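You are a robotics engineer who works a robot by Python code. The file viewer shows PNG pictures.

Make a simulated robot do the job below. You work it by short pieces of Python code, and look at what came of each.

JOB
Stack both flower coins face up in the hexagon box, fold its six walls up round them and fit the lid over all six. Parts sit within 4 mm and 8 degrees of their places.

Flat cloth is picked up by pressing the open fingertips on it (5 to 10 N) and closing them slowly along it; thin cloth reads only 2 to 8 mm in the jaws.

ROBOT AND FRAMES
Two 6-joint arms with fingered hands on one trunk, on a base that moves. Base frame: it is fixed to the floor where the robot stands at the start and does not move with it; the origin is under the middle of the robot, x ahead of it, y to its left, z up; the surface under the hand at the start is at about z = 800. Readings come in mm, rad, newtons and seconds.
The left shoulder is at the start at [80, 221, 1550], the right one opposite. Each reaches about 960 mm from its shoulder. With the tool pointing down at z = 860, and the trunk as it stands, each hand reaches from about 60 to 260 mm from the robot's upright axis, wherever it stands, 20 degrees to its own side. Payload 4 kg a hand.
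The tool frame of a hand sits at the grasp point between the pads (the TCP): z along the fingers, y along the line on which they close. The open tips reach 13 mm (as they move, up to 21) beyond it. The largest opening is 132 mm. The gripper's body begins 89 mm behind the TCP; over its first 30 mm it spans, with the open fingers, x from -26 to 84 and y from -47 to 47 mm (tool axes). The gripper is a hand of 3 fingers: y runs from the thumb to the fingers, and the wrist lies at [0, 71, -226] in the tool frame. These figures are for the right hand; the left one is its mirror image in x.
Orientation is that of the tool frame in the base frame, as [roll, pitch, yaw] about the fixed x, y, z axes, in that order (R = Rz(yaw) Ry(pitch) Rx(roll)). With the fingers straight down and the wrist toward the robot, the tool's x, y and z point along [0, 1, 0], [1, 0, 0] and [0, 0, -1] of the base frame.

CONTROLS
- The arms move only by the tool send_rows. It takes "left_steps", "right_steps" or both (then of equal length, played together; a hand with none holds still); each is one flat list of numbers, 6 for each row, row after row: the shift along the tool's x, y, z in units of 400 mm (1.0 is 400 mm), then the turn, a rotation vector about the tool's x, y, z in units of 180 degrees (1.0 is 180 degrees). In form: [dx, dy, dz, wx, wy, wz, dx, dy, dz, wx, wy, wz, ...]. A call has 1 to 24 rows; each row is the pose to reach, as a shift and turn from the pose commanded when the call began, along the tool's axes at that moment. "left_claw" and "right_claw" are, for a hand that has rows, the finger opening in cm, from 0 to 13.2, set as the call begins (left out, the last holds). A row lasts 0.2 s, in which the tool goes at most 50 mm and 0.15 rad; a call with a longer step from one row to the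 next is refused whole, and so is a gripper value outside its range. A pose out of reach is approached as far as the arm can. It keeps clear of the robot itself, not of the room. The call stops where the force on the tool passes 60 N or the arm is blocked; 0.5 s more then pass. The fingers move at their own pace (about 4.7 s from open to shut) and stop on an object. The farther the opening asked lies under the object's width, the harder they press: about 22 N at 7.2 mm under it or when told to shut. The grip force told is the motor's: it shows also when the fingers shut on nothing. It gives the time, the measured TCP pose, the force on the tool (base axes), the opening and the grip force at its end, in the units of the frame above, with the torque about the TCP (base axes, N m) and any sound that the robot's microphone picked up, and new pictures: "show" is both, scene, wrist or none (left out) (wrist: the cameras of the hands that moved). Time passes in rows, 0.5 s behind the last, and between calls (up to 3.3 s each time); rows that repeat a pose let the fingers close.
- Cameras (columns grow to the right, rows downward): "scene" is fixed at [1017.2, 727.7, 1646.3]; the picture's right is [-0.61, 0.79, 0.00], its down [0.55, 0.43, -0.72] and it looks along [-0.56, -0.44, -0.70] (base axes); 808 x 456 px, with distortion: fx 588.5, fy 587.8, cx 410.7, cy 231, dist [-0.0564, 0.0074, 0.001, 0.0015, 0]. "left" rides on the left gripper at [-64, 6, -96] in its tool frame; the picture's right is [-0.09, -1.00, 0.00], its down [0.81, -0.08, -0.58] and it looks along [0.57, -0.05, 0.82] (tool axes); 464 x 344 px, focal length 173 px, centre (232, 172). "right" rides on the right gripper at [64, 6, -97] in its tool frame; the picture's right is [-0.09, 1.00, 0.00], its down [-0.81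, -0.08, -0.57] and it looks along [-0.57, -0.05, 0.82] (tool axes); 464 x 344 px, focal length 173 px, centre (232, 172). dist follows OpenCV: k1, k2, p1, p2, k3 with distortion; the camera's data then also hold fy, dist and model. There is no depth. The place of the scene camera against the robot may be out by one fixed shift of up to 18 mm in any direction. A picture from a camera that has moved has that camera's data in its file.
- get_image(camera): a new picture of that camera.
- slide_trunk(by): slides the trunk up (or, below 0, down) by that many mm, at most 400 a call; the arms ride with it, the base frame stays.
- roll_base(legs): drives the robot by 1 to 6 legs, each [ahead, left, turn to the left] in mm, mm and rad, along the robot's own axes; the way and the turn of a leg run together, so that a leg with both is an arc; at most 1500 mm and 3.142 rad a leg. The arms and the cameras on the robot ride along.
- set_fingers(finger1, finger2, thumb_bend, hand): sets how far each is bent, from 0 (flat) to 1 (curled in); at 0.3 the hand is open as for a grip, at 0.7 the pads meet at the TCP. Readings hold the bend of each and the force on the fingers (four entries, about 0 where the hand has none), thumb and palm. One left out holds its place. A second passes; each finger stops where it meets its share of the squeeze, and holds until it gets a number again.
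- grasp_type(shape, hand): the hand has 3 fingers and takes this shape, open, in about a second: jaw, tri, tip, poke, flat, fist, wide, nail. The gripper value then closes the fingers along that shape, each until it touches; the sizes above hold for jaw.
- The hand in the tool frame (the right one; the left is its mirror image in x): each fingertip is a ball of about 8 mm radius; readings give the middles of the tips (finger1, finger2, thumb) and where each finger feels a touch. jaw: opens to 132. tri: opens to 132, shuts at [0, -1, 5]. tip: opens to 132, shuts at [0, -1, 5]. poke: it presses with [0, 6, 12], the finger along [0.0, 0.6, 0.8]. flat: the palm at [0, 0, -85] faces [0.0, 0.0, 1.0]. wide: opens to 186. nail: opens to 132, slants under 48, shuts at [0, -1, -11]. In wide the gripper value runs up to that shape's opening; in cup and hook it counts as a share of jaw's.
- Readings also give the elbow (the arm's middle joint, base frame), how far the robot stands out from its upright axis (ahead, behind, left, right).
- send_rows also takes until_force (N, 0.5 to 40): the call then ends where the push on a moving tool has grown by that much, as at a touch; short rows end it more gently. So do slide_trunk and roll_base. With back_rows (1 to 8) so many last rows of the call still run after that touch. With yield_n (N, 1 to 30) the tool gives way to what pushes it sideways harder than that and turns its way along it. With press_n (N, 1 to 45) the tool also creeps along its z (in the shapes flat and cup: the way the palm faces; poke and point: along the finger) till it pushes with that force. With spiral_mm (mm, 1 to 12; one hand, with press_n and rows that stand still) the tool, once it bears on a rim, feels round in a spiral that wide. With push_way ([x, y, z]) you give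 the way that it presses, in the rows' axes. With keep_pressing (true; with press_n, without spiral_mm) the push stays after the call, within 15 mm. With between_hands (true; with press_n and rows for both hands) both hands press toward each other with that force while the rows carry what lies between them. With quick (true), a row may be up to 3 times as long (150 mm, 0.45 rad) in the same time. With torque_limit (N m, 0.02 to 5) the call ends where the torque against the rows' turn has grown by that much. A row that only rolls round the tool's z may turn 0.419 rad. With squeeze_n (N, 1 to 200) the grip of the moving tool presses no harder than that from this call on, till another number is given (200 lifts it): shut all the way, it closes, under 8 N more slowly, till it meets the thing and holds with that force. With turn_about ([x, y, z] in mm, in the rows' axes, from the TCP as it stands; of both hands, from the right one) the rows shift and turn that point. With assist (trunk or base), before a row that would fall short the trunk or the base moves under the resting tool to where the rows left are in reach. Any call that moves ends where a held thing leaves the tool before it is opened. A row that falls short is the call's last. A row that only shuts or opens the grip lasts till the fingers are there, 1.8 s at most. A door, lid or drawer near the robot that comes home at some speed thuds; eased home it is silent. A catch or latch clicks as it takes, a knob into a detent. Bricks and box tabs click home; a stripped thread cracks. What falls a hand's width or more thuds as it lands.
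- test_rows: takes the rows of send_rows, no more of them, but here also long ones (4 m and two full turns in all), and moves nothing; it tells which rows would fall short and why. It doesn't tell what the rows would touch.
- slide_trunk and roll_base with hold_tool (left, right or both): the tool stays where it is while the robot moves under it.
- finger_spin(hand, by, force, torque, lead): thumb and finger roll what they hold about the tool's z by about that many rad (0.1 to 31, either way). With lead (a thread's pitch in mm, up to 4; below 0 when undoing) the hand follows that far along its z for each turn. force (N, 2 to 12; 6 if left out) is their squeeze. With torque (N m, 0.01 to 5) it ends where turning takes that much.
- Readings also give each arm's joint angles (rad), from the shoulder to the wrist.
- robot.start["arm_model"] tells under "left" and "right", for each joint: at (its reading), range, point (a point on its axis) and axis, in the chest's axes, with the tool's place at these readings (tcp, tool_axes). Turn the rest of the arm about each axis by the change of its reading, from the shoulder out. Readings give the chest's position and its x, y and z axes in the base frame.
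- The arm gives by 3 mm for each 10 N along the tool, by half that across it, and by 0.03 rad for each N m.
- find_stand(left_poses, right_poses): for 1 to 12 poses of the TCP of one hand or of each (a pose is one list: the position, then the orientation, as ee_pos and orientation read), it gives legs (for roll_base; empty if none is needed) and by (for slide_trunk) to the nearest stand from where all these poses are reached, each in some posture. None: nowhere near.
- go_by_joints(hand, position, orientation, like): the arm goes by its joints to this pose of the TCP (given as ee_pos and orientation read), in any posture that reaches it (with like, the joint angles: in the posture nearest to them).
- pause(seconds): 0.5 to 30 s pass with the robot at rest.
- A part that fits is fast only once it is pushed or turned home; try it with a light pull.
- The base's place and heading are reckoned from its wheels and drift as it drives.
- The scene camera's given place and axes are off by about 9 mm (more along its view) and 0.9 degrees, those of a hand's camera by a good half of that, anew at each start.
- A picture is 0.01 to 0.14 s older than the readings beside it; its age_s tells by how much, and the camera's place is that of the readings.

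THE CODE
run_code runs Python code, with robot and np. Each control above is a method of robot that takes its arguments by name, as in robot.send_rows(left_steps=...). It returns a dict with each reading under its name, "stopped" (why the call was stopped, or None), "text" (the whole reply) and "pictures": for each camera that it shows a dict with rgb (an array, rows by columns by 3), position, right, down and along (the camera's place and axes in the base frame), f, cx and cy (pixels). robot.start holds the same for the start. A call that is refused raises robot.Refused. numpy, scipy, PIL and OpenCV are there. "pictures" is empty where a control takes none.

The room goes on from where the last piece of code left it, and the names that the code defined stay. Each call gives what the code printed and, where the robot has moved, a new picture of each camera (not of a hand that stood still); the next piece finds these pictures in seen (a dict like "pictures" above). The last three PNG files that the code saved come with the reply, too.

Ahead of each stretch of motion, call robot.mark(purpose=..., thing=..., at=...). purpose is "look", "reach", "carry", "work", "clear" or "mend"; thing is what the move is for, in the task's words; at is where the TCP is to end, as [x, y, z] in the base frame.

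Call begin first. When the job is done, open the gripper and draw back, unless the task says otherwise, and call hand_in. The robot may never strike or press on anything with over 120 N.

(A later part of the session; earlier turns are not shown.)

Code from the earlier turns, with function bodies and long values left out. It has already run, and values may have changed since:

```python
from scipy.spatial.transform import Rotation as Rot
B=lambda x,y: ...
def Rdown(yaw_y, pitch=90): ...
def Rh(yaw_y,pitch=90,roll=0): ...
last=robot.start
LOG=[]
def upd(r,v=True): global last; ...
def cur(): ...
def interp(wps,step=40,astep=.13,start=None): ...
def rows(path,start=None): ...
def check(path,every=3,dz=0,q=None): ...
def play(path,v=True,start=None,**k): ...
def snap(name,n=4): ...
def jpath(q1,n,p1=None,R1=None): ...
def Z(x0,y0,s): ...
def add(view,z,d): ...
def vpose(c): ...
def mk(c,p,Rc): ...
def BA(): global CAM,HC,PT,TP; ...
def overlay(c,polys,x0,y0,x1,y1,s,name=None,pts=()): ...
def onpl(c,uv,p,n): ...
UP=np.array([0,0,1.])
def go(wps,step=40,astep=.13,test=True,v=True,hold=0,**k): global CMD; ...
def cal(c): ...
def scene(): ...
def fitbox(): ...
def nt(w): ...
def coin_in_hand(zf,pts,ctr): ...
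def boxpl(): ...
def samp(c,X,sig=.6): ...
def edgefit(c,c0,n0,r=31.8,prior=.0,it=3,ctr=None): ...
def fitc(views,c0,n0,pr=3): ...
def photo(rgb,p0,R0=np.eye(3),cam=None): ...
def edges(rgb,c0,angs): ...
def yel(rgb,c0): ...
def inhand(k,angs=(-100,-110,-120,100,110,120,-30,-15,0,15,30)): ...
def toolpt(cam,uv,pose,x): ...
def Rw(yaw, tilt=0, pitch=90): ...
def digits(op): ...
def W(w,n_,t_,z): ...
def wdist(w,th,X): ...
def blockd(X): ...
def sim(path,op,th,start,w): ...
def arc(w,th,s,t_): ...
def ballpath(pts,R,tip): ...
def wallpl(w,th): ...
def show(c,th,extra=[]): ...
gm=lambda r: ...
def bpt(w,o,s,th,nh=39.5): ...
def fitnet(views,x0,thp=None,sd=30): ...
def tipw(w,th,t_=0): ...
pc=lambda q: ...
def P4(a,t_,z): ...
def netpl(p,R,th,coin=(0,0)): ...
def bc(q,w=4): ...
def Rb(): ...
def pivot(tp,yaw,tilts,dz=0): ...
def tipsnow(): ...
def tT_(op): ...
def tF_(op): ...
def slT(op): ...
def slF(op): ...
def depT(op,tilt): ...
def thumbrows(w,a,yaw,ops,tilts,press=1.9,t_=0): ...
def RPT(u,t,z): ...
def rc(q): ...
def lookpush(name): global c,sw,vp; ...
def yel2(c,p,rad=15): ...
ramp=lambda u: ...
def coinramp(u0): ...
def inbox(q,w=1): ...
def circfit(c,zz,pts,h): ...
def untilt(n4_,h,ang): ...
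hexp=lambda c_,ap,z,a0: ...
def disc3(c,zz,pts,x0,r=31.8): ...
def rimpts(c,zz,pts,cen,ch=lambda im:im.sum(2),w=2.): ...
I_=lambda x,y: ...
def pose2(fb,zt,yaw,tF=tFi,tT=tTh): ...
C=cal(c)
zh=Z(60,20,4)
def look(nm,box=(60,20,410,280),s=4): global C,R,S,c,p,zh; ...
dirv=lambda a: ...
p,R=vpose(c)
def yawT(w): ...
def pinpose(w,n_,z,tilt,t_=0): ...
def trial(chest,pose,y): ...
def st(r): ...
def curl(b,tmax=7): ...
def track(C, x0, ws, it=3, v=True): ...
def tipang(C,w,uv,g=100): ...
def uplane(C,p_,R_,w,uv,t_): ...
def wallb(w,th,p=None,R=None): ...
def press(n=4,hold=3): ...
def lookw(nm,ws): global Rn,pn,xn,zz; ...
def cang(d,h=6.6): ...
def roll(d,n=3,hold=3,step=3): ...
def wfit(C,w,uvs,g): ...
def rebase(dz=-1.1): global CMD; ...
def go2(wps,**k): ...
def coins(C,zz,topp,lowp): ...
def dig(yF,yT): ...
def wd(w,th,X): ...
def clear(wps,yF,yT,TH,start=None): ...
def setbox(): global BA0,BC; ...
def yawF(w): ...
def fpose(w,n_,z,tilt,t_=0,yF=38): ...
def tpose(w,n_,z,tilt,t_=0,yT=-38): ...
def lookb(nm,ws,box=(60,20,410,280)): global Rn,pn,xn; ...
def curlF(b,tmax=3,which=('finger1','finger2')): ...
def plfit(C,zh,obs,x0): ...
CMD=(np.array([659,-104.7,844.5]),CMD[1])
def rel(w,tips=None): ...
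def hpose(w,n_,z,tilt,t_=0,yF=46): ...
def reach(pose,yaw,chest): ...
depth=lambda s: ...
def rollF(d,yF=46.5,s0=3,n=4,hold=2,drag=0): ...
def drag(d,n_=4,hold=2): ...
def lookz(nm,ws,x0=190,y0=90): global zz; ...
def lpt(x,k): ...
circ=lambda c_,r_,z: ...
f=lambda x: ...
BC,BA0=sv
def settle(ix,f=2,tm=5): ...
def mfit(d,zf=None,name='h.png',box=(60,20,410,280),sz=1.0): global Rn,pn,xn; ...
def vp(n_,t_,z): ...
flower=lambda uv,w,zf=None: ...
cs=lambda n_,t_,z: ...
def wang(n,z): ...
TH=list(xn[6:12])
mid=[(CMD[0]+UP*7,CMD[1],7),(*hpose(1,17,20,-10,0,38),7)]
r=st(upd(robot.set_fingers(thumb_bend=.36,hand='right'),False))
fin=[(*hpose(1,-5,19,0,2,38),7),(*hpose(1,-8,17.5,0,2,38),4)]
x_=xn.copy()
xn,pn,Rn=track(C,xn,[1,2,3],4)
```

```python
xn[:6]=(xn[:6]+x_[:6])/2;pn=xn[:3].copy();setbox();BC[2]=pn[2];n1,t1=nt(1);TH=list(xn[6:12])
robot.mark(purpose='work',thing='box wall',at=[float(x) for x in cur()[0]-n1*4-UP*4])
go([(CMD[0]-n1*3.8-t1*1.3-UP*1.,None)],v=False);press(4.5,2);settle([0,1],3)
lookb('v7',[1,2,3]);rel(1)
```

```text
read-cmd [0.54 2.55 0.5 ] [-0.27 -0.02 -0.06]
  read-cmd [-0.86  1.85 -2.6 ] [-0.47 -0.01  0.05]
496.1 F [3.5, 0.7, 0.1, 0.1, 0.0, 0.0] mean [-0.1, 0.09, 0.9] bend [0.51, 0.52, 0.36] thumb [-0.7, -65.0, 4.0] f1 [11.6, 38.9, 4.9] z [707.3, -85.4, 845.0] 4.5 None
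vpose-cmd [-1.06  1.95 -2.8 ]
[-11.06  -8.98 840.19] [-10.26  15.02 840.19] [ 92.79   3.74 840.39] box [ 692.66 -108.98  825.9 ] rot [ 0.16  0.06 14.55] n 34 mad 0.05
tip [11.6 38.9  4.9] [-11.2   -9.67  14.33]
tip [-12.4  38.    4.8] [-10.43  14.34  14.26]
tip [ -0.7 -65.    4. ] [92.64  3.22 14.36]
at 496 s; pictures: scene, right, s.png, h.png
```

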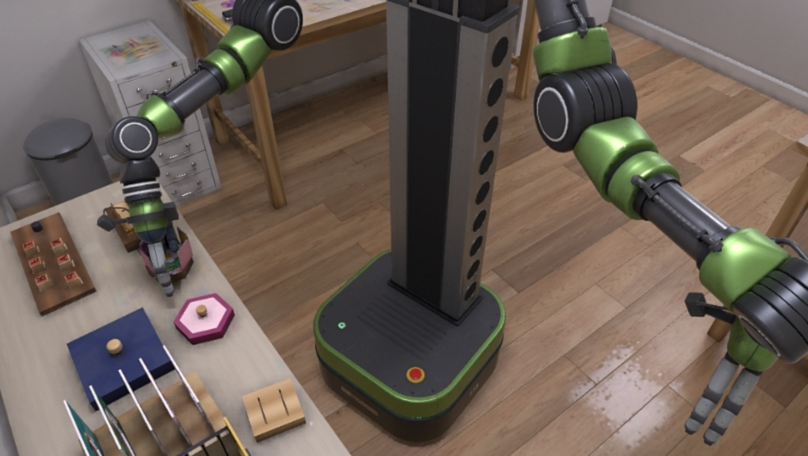

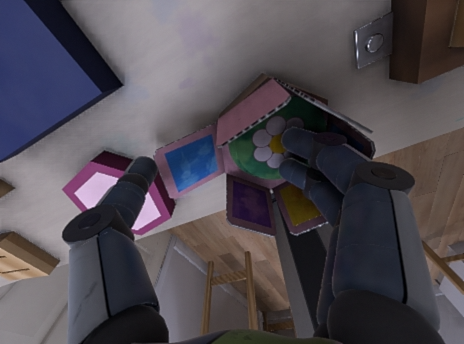

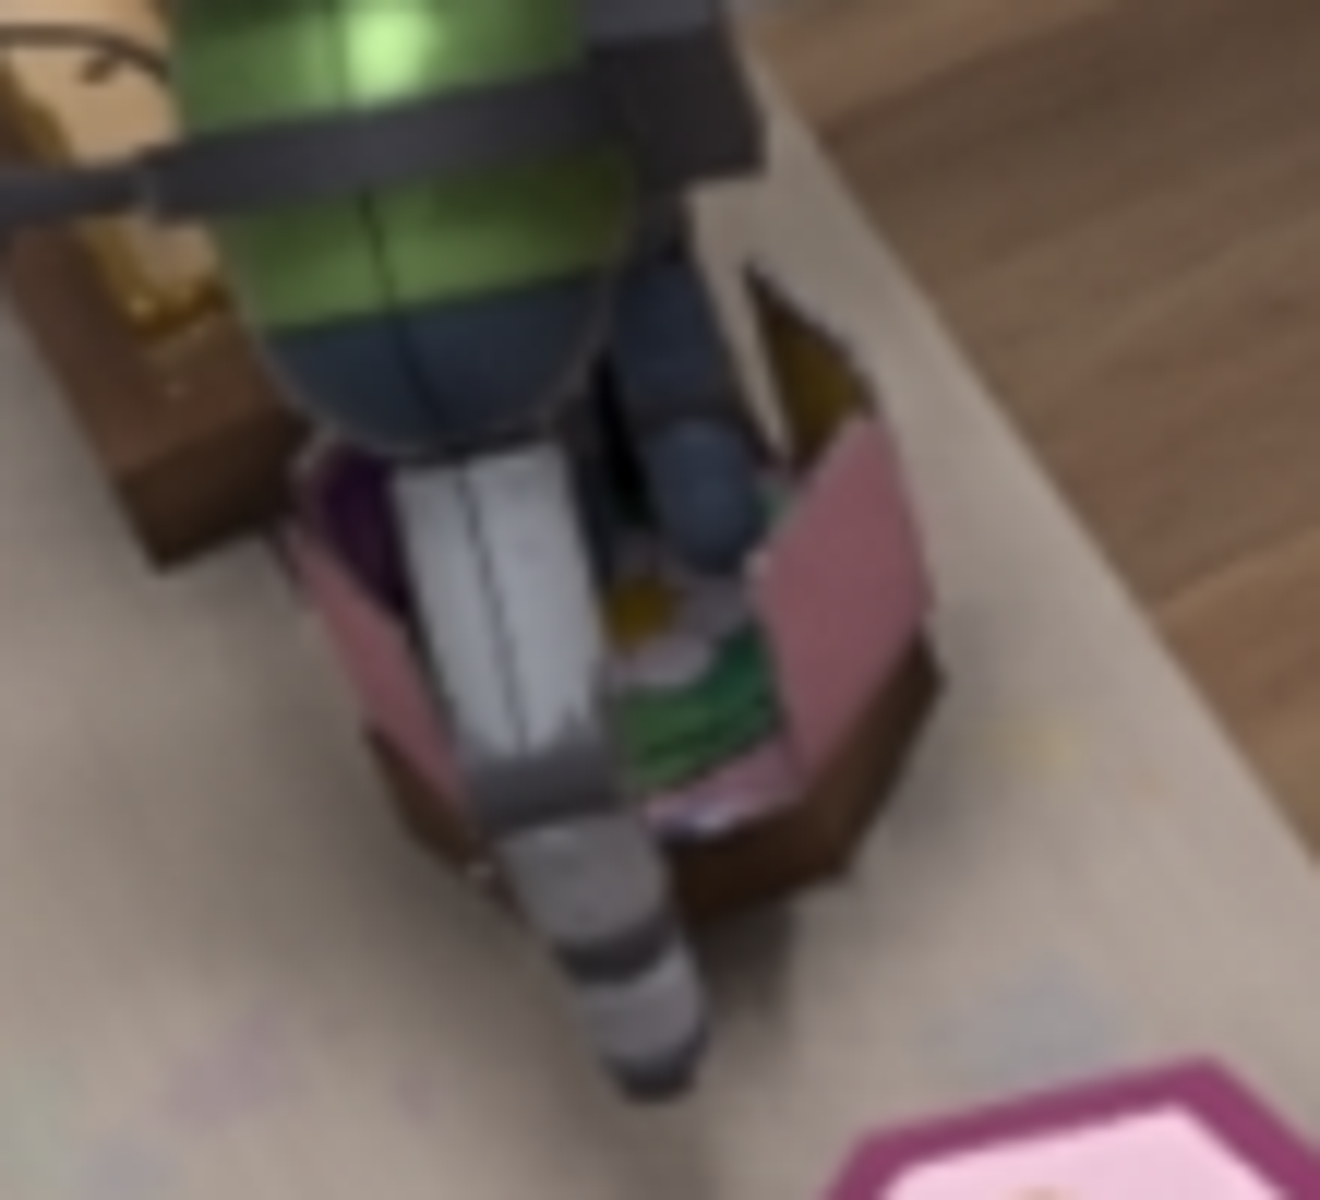

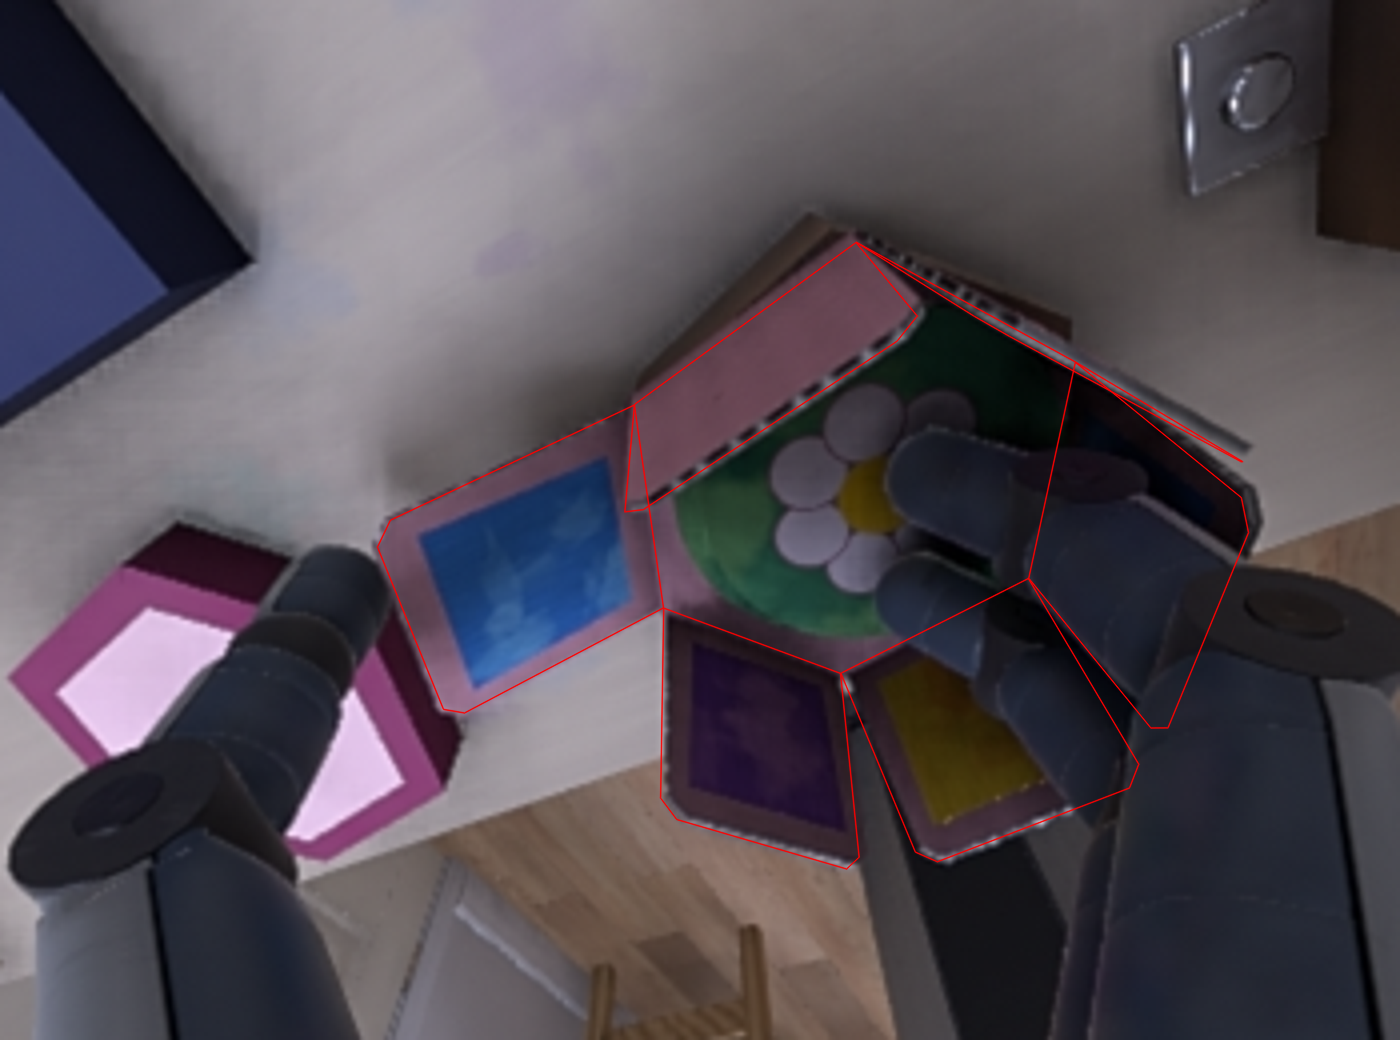

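```python
r=curl(.79,1.2);look('v8');rel(1)
tp=inbox(p+R@np.array(last['right_fingertips'][2]),1);print(wang(tp[0],tp[2]))
overlay(C,[wallb(w,xn[6+w] if w!=1 else wang(tp[0],tp[2])) for w in range(6)],60,20,410,280,4,'h2.png')
```

```text
497.5 F [4.1, 1.5, 0.0, 0.0, 0.5, 0.1] mean [-0.17, -0.23, 4.78] bend [0.51, 0.52, 0.8] thumb [0.0, -2.9, -0.3] f1 [11.6, 38.9, 4.9] z [707.6, -85.4, 844.9] None None
vpose-cmd [-0.14  2.35 -2.75]
[-10.2   -9.49 840.29] [-10.91  14.3  839.39] [ 31.59   2.3  845.13] tip [11.6 38.9  4.9] [-10.34 -10.17  14.43]
tip [-12.2  39.5   5.7] [-11.08  13.62  13.47]
tip [ 0.  -2.9 -0.3] [31.44  1.69 19.18]
134.10859505958857
at 498 s; pictures: scene, right, s.png, h.png, h2.png
```

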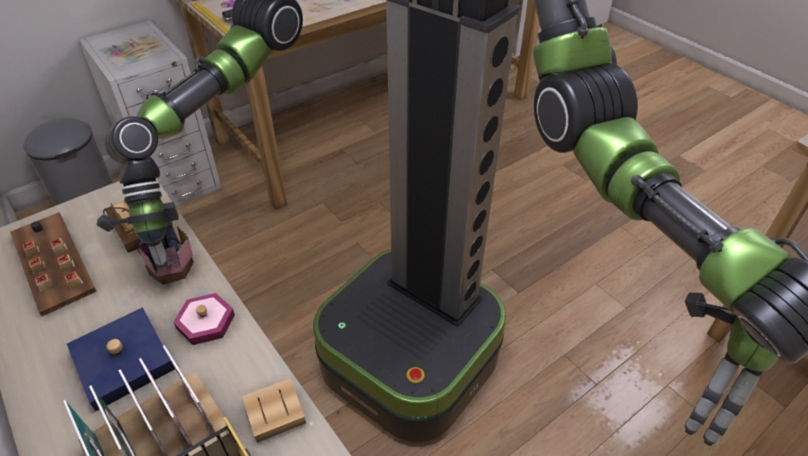

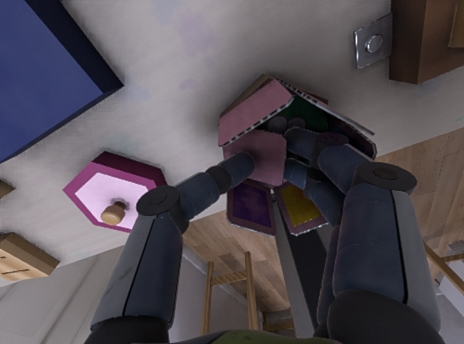

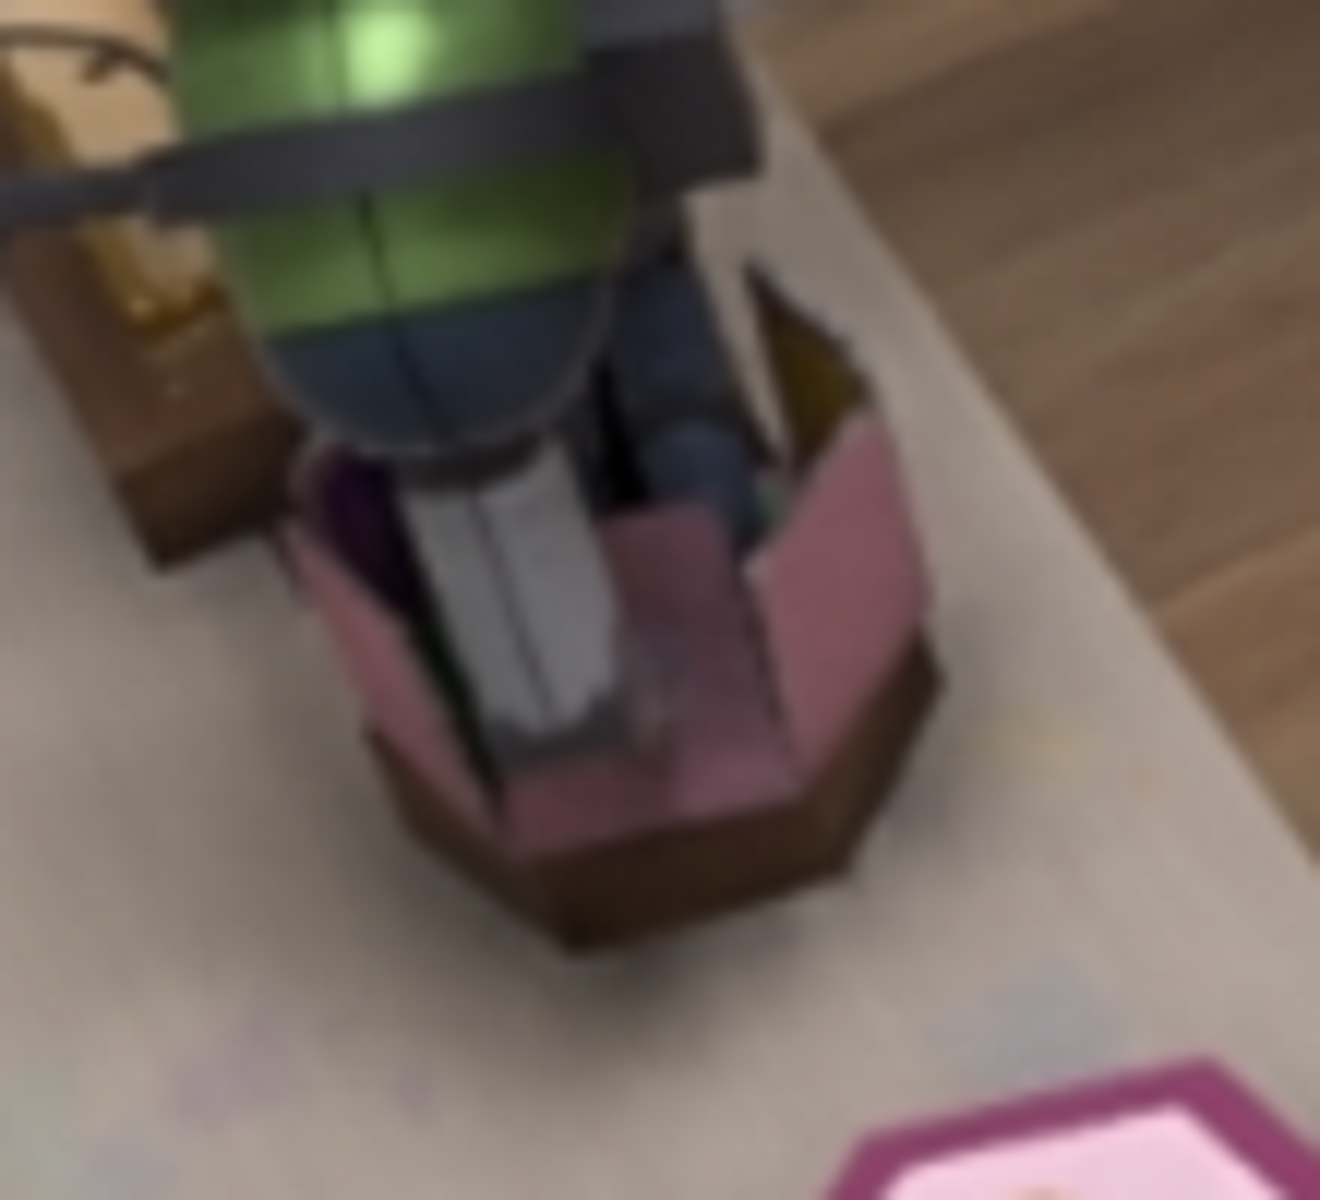

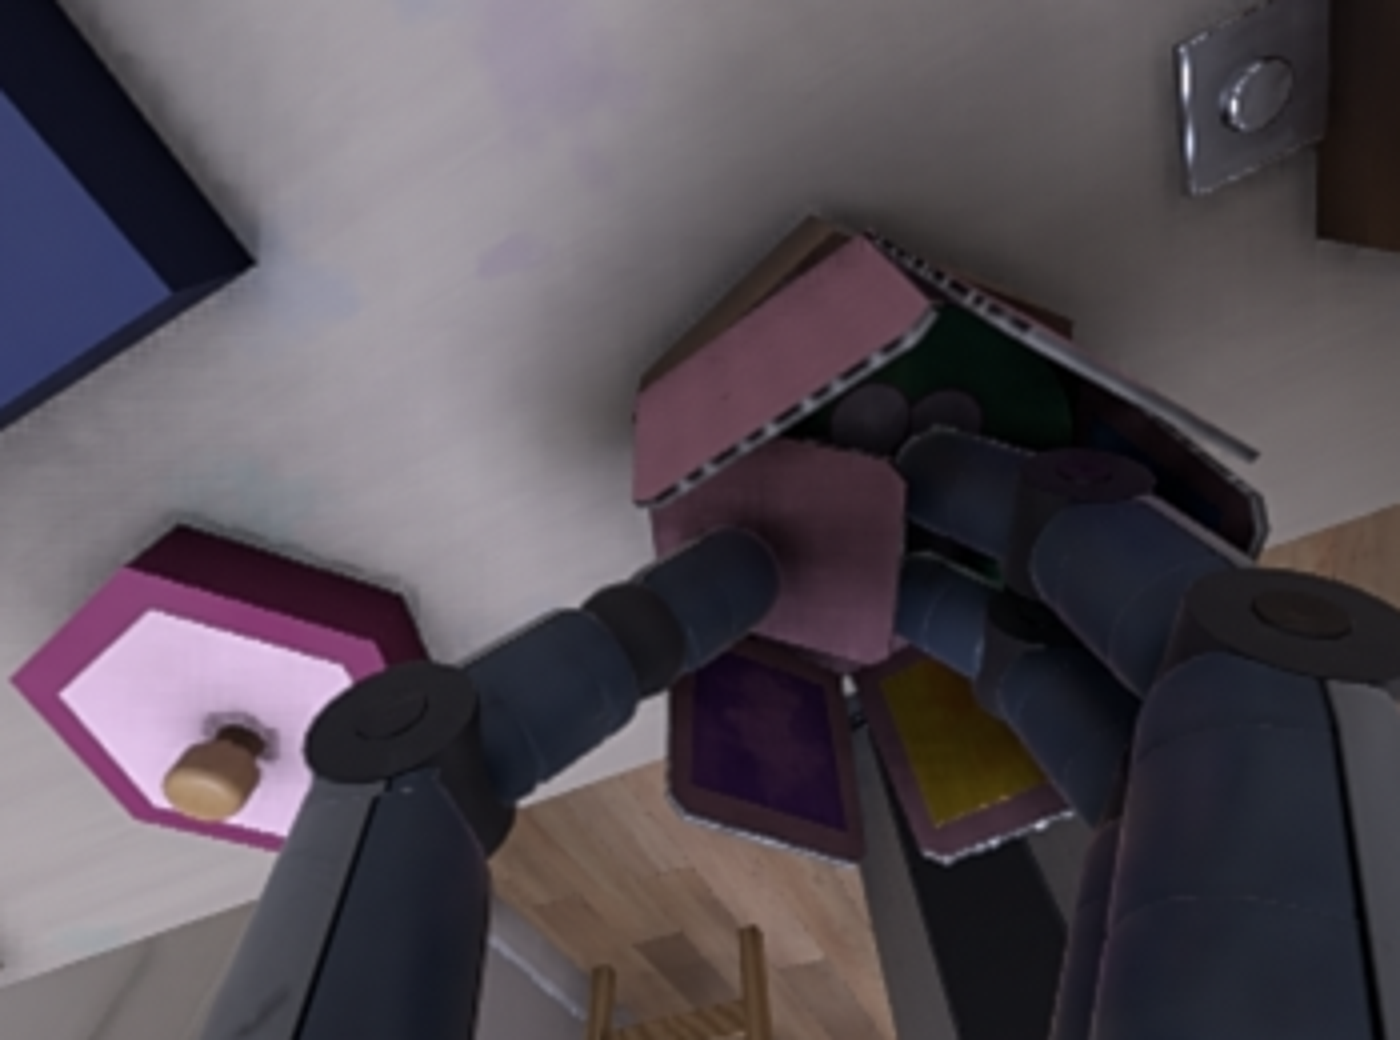

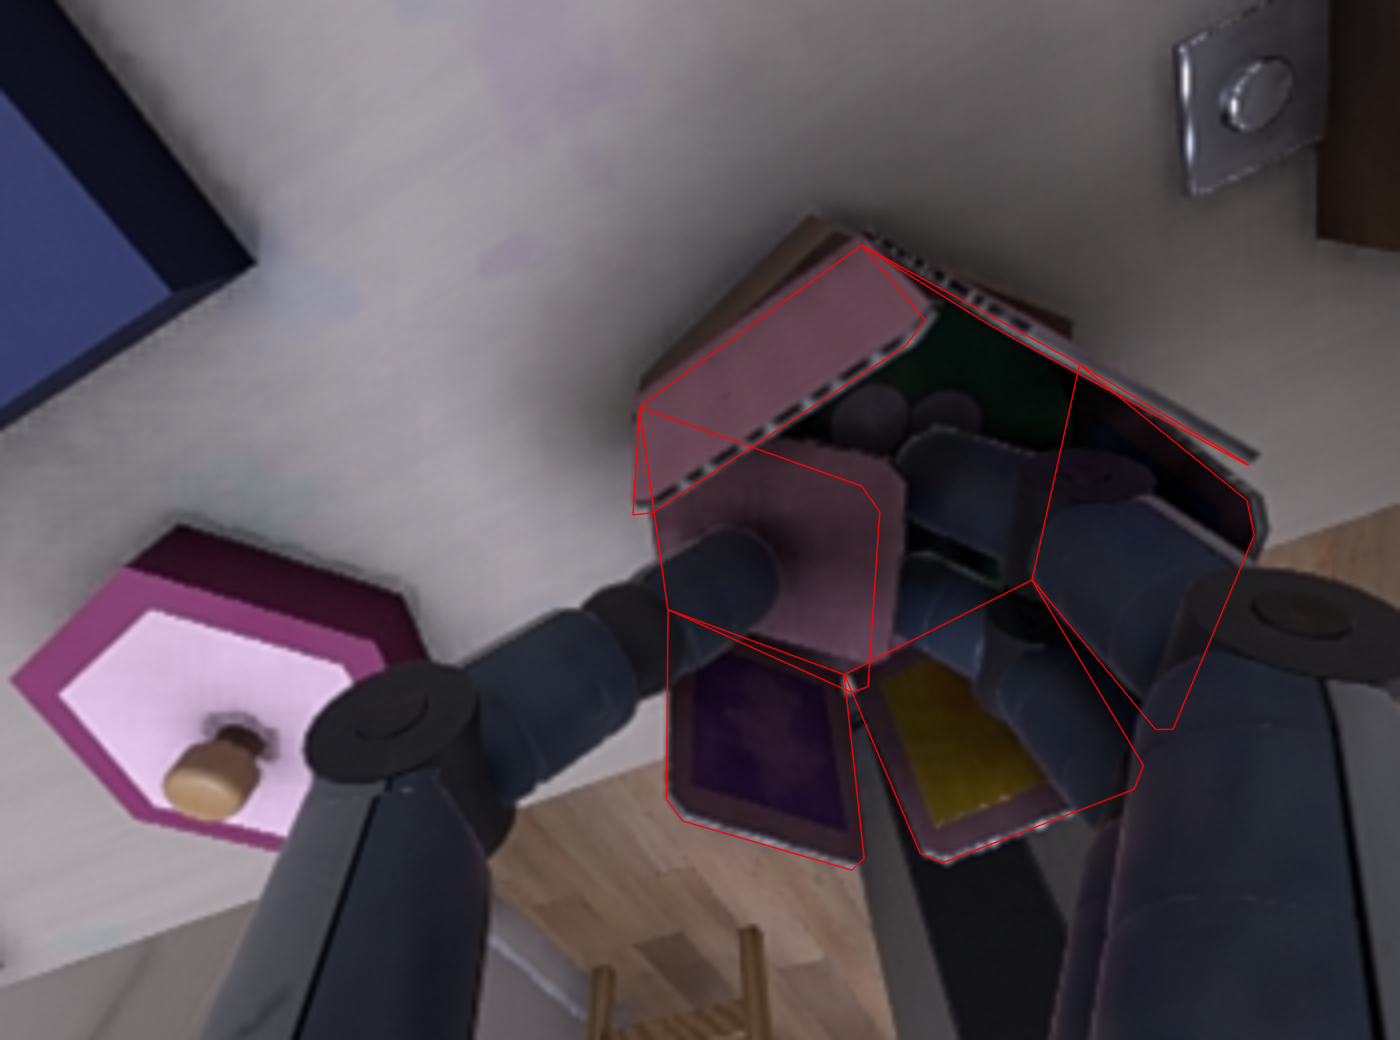

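```python
xn[7]=142
D8={(1,2):(890,657),(1,3):(906,485),(1,4):(891,460),(0,1):(636,505),(0,2):(656,502),(0,3):(917,337),(0,4):(935,311),(4,1):(1256,494),(4,2):(1263,530),(2,4):(669,794),(2,3):(685,815),(2,2):(852,864),(3,4):(924,853),(3,3):(947,860),(5,4):(1256,458),(0,5):(866,236)}
mfit(D8,name='h2.png',sz=.5);rel(1);print(robot.get_image(camera='right').keys())
```

```text
box [ 693.32 -110.07  825.96   14.15] walls [ 89.2  142.14  84.31  83.18  91.08  89.82] res [ 0.3  0.4  0.6 -0.  -0.3  0.3  0.3  0.2  0.2  0.4 -0.4 -0.4  0.  -0.2 -0.  -0.   0.  -0.3 -0.5 -0.3 -0.4 -0.2  0.2  0.2 -0.  -0.3 -0.2  0.5  0.1  0.1  0.1
  0. ]
tip [11.6 38.9  4.9] [-9.79 -9.11 14.33]
tip [-12.2  39.5   5.7] [-10.7   14.68  13.44]
tip [ 0.  -2.9 -0.3] [31.89  3.04 19.17]
dict_keys(['stopped', 'text', 'taken', 'pictures'])
at 498 s; pictures: h2.png
```

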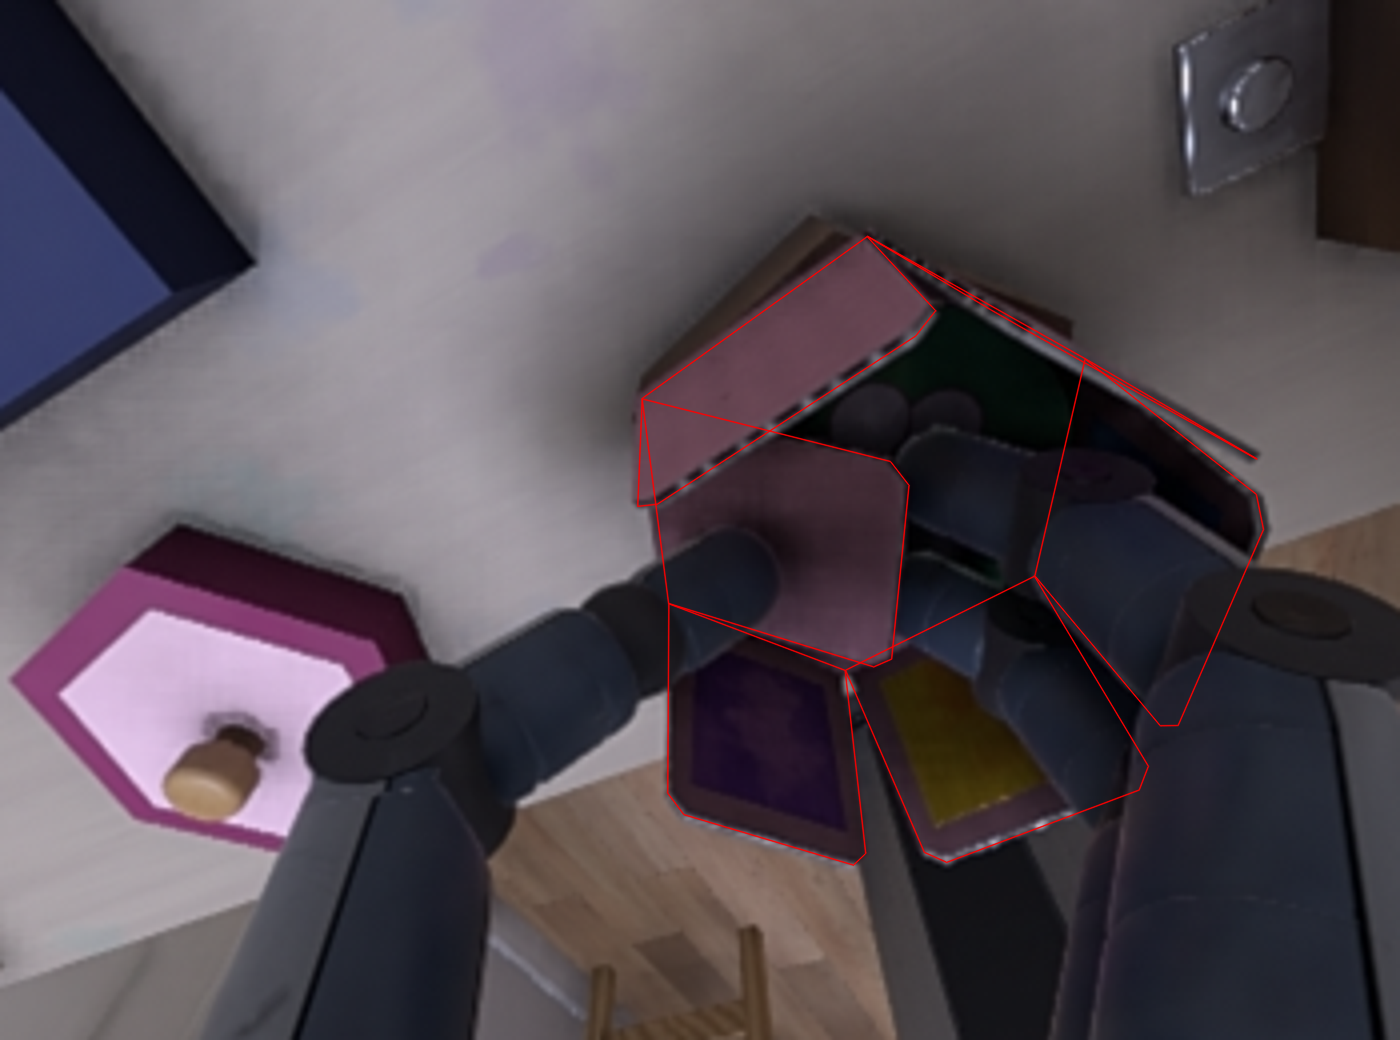

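```python
tb=np.array([0,38.7,5.]);b0=CMD[0]+CMD[1]@tb;wps=[]
for i in (1,2,3):
    Ri=CMD[1]@Rot.from_euler('x',-2*i,degrees=True).as_matrix();wps.append((b0+n1*.15*i-UP*.2*i-Ri@tb,Ri))
r=st(go(wps,hold=2,v=False,press_n=5,keep_pressing=True,push_way=(CMD[1].T@-UP).tolist()));print(r['stopped'])
look('v9');rel(1);tp=inbox(p+R@np.array(last['right_fingertips'][2]),1);print(wang(tp[0],tp[2]))
overlay(C,[wallb(w,xn[6+w] if w!=1 else wang(tp[0],tp[2])) for w in range(6)],60,20,410,280,4,'h2.png')
```

```text
read-cmd [0. 0. 0.] [0. 0. 0.]
499.3 F [0.0, 0.1, 0.0, 0.0, 0.7, 0.0] mean [0.92, 0.4, 4.4] bend [0.5, 0.52, 0.75] thumb [-0.5, 2.1, -1.0] f1 [11.9, 40.0, 4.6] z [710.4, -84.6, 842.3] None None
stopped in row 5 (right hand): the held thing left the tool; the commanded pose is now the measured one
vpose-cmd [-1.04  0.23 -0.23]
[-10.31 -10.52 841.27] [ -8.36  12.98 840.35] [ 27.91   2.   843.27] tip [11.9 40.   4.6] [ -9.9  -10.14  15.31]
tip [-11.6  37.9   5.3] [-8.15 13.38 14.39]
tip [-0.5  2.1 -1. ] [28.21  2.71 17.31]
145.4807099243021
at 499 s; pictures: scene, right, s.png, h.png, h2.png
```

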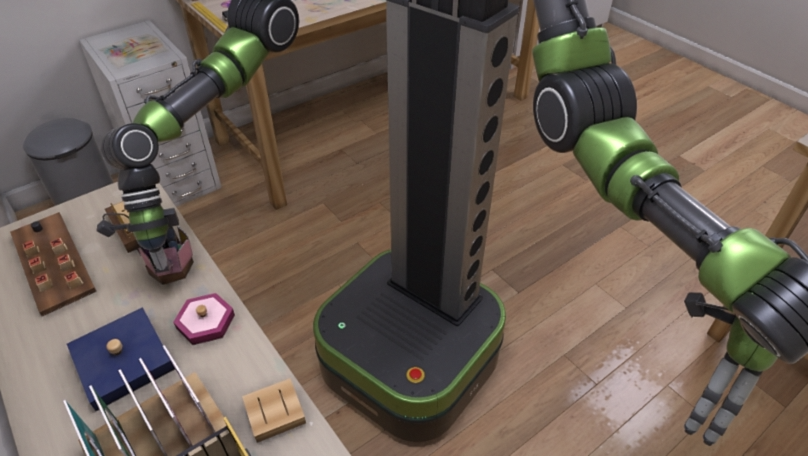

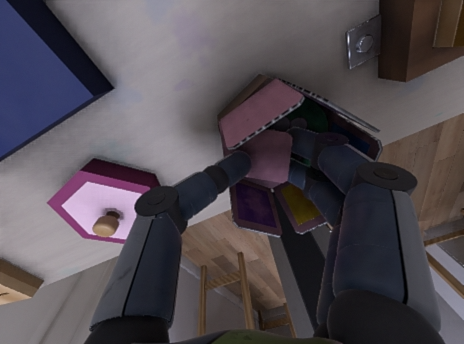

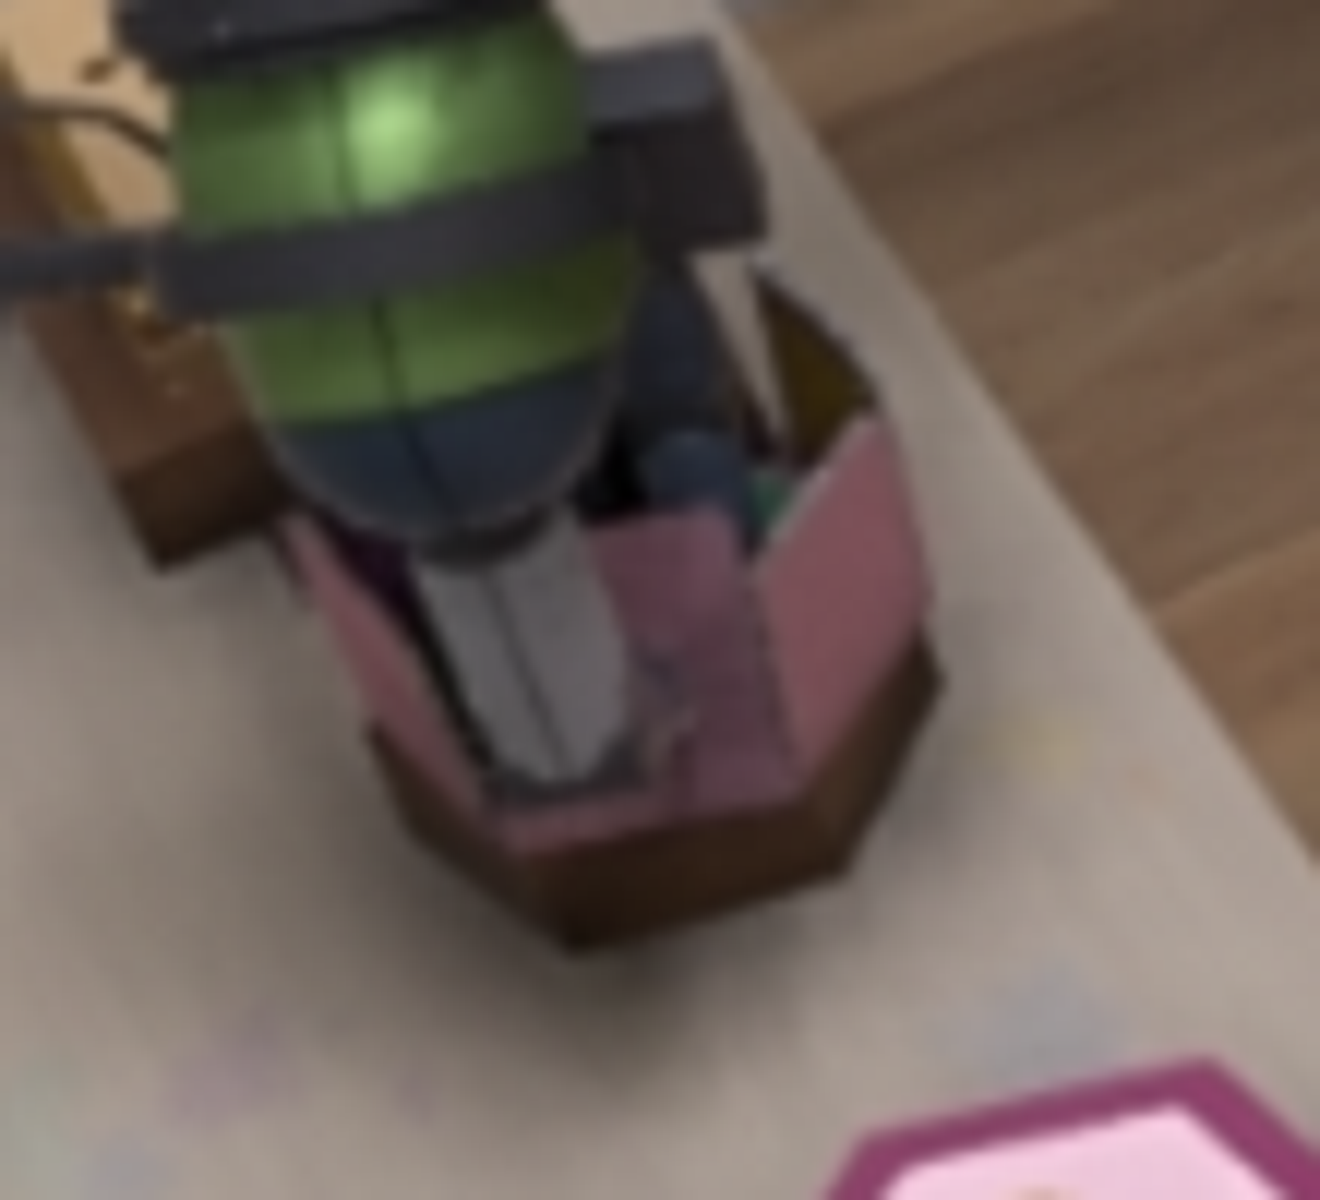

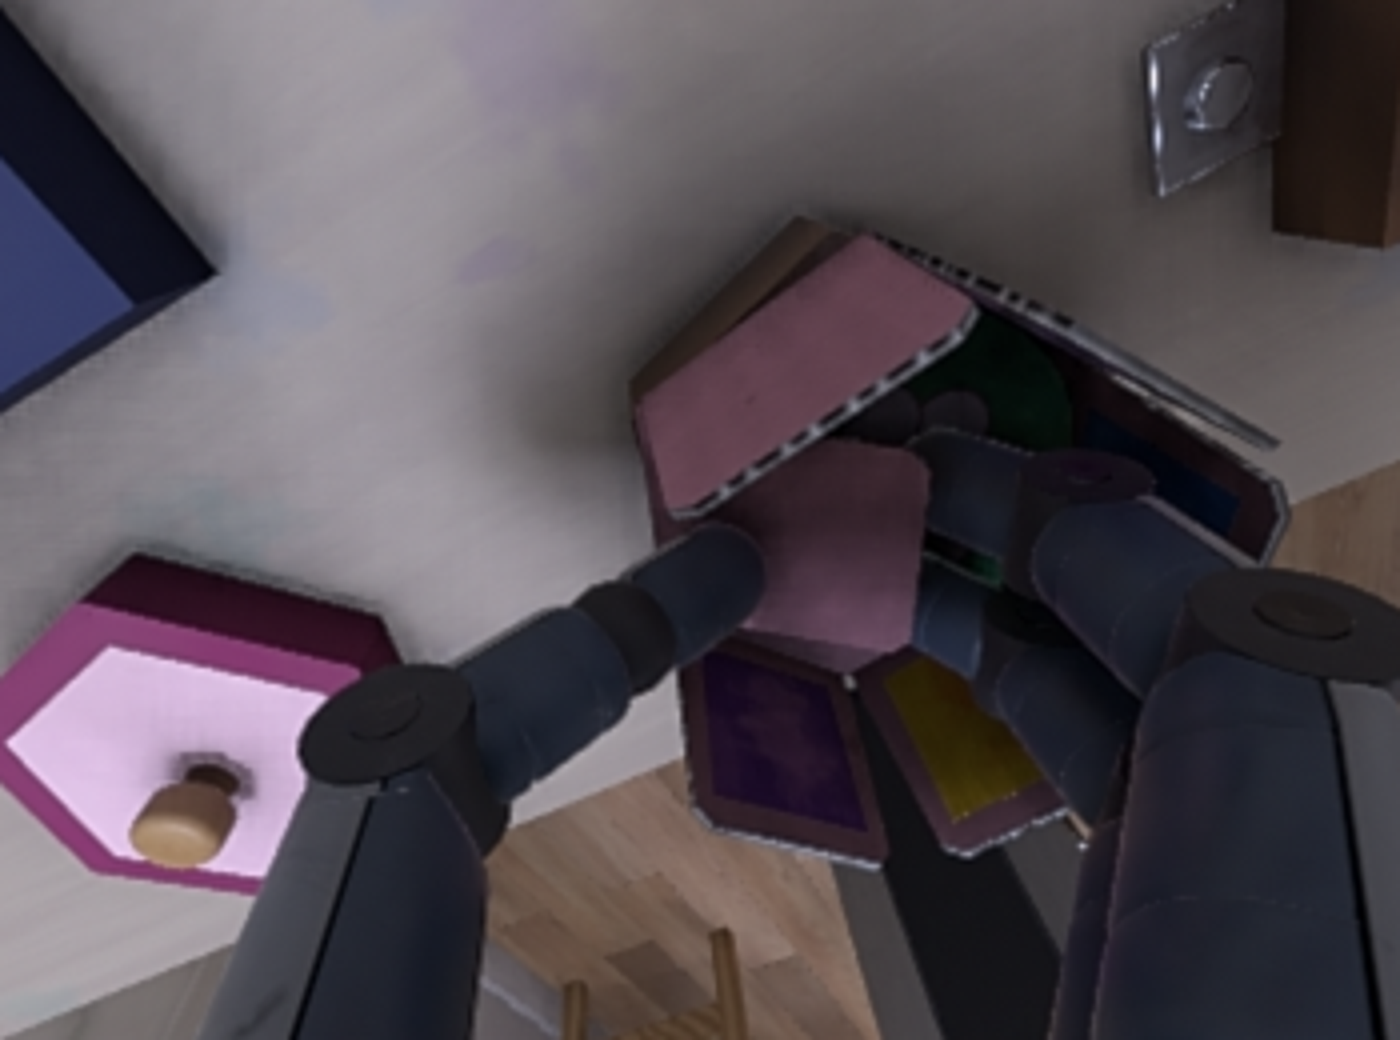

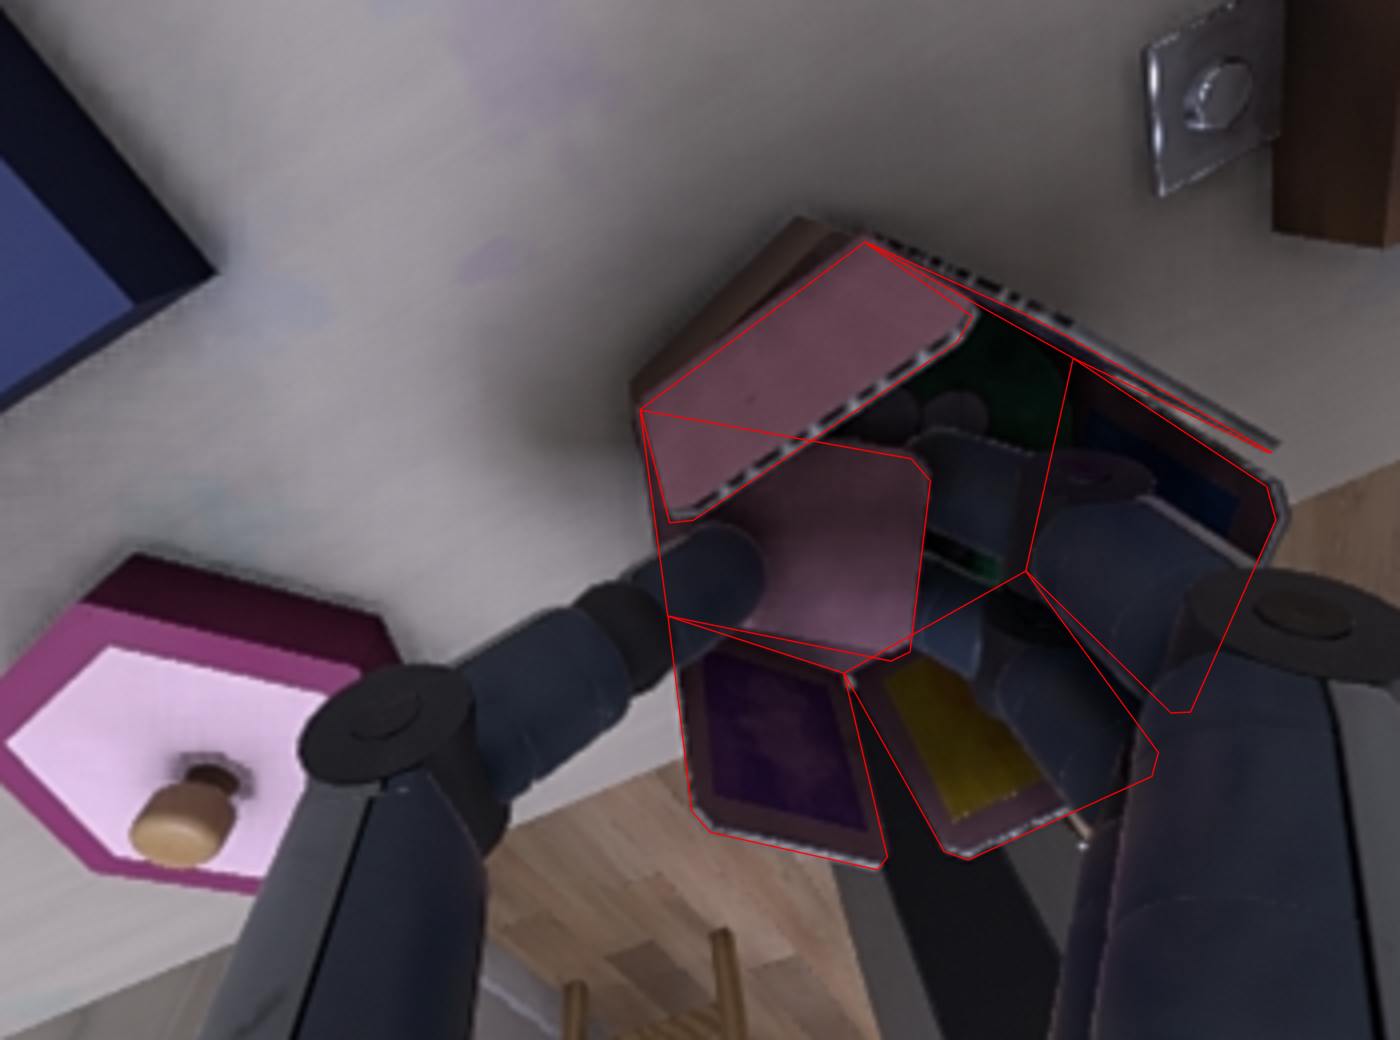

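```python
press(4.5,2);settle([0,1],2.5);st(upd(robot.pause(seconds=1),False))
look('v10');rel(1);tp=inbox(p+R@np.array(last['right_fingertips'][2]),1);print(wang(tp[0],tp[2]))
overlay(C,[wallb(w,xn[6+w] if w!=1 else wang(tp[0],tp[2])) for w in range(6)],60,20,410,280,4,'h2.png')
```

```text
read-cmd [ 0.1 -0.7  1.2] [0. 0. 0.]
500.4 F [0.1, 1.7, 0.0, 0.0, 3.5, 0.0] mean [-0.53, 1.3, 3.42] bend [0.5, 0.52, 0.76] thumb [-0.6, 2.6, -1.1] f1 [11.9, 40.0, 4.6] z [710.5, -85.3, 843.5] 4.5 None
500.9 F [0.1, 1.6, 0.0, 0.1, 3.4, 0.1] mean [-0.12, 0.74, 3.87] bend [0.5, 0.52, 0.76] thumb [-0.6, 2.6, -1.1] f1 [11.9, 40.0, 4.6] z [710.5, -85.3, 843.6] 4.5 None
501.4 F [0.1, 1.9, 0.0, 0.0, 3.5, 0.1] mean [-0.04, 1.21, 4.5] bend [0.5, 0.51, 0.76] thumb [-0.6, 2.6, -1.1] f1 [11.9, 40.0, 4.6] z [710.5, -85.3, 843.5] 4.5 None
501.9 F [0.5, 2.4, 0.0, 0.1, 4.0, 0.0] mean [-0.18, 0.89, 3.76] bend [0.5, 0.51, 0.76] thumb [-0.6, 2.6, -1.1] f1 [11.9, 40.0, 4.6] z [710.5, -85.4, 843.5] 4.5 None
502.9 F [0.6, 2.5, 0.0, 0.0, 3.9, 0.0] mean [-0.11, 0.51, 4.61] bend [0.5, 0.51, 0.76] thumb [-0.6, 2.6, -1.1] f1 [11.9, 40.0, 4.6] z [710.5, -85.4, 843.4] 4.5 None
vpose-cmd [ 0.28 -0.06 -0.11]
[ -9.78 -11.74 841.4 ] [ -9.18  11.66 840.86] [ 27.96   0.87 843.53] tip [11.9 40.   4.6] [ -9.35 -11.35  15.44]
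tip [-11.5  39.3   5. ] [-8.96 12.06 14.9 ]
tip [-0.6  2.6 -1.1] [28.27  1.58 17.58]
144.65907141348623
at 503 s; pictures: scene, s.png, h.png, h2.png
```

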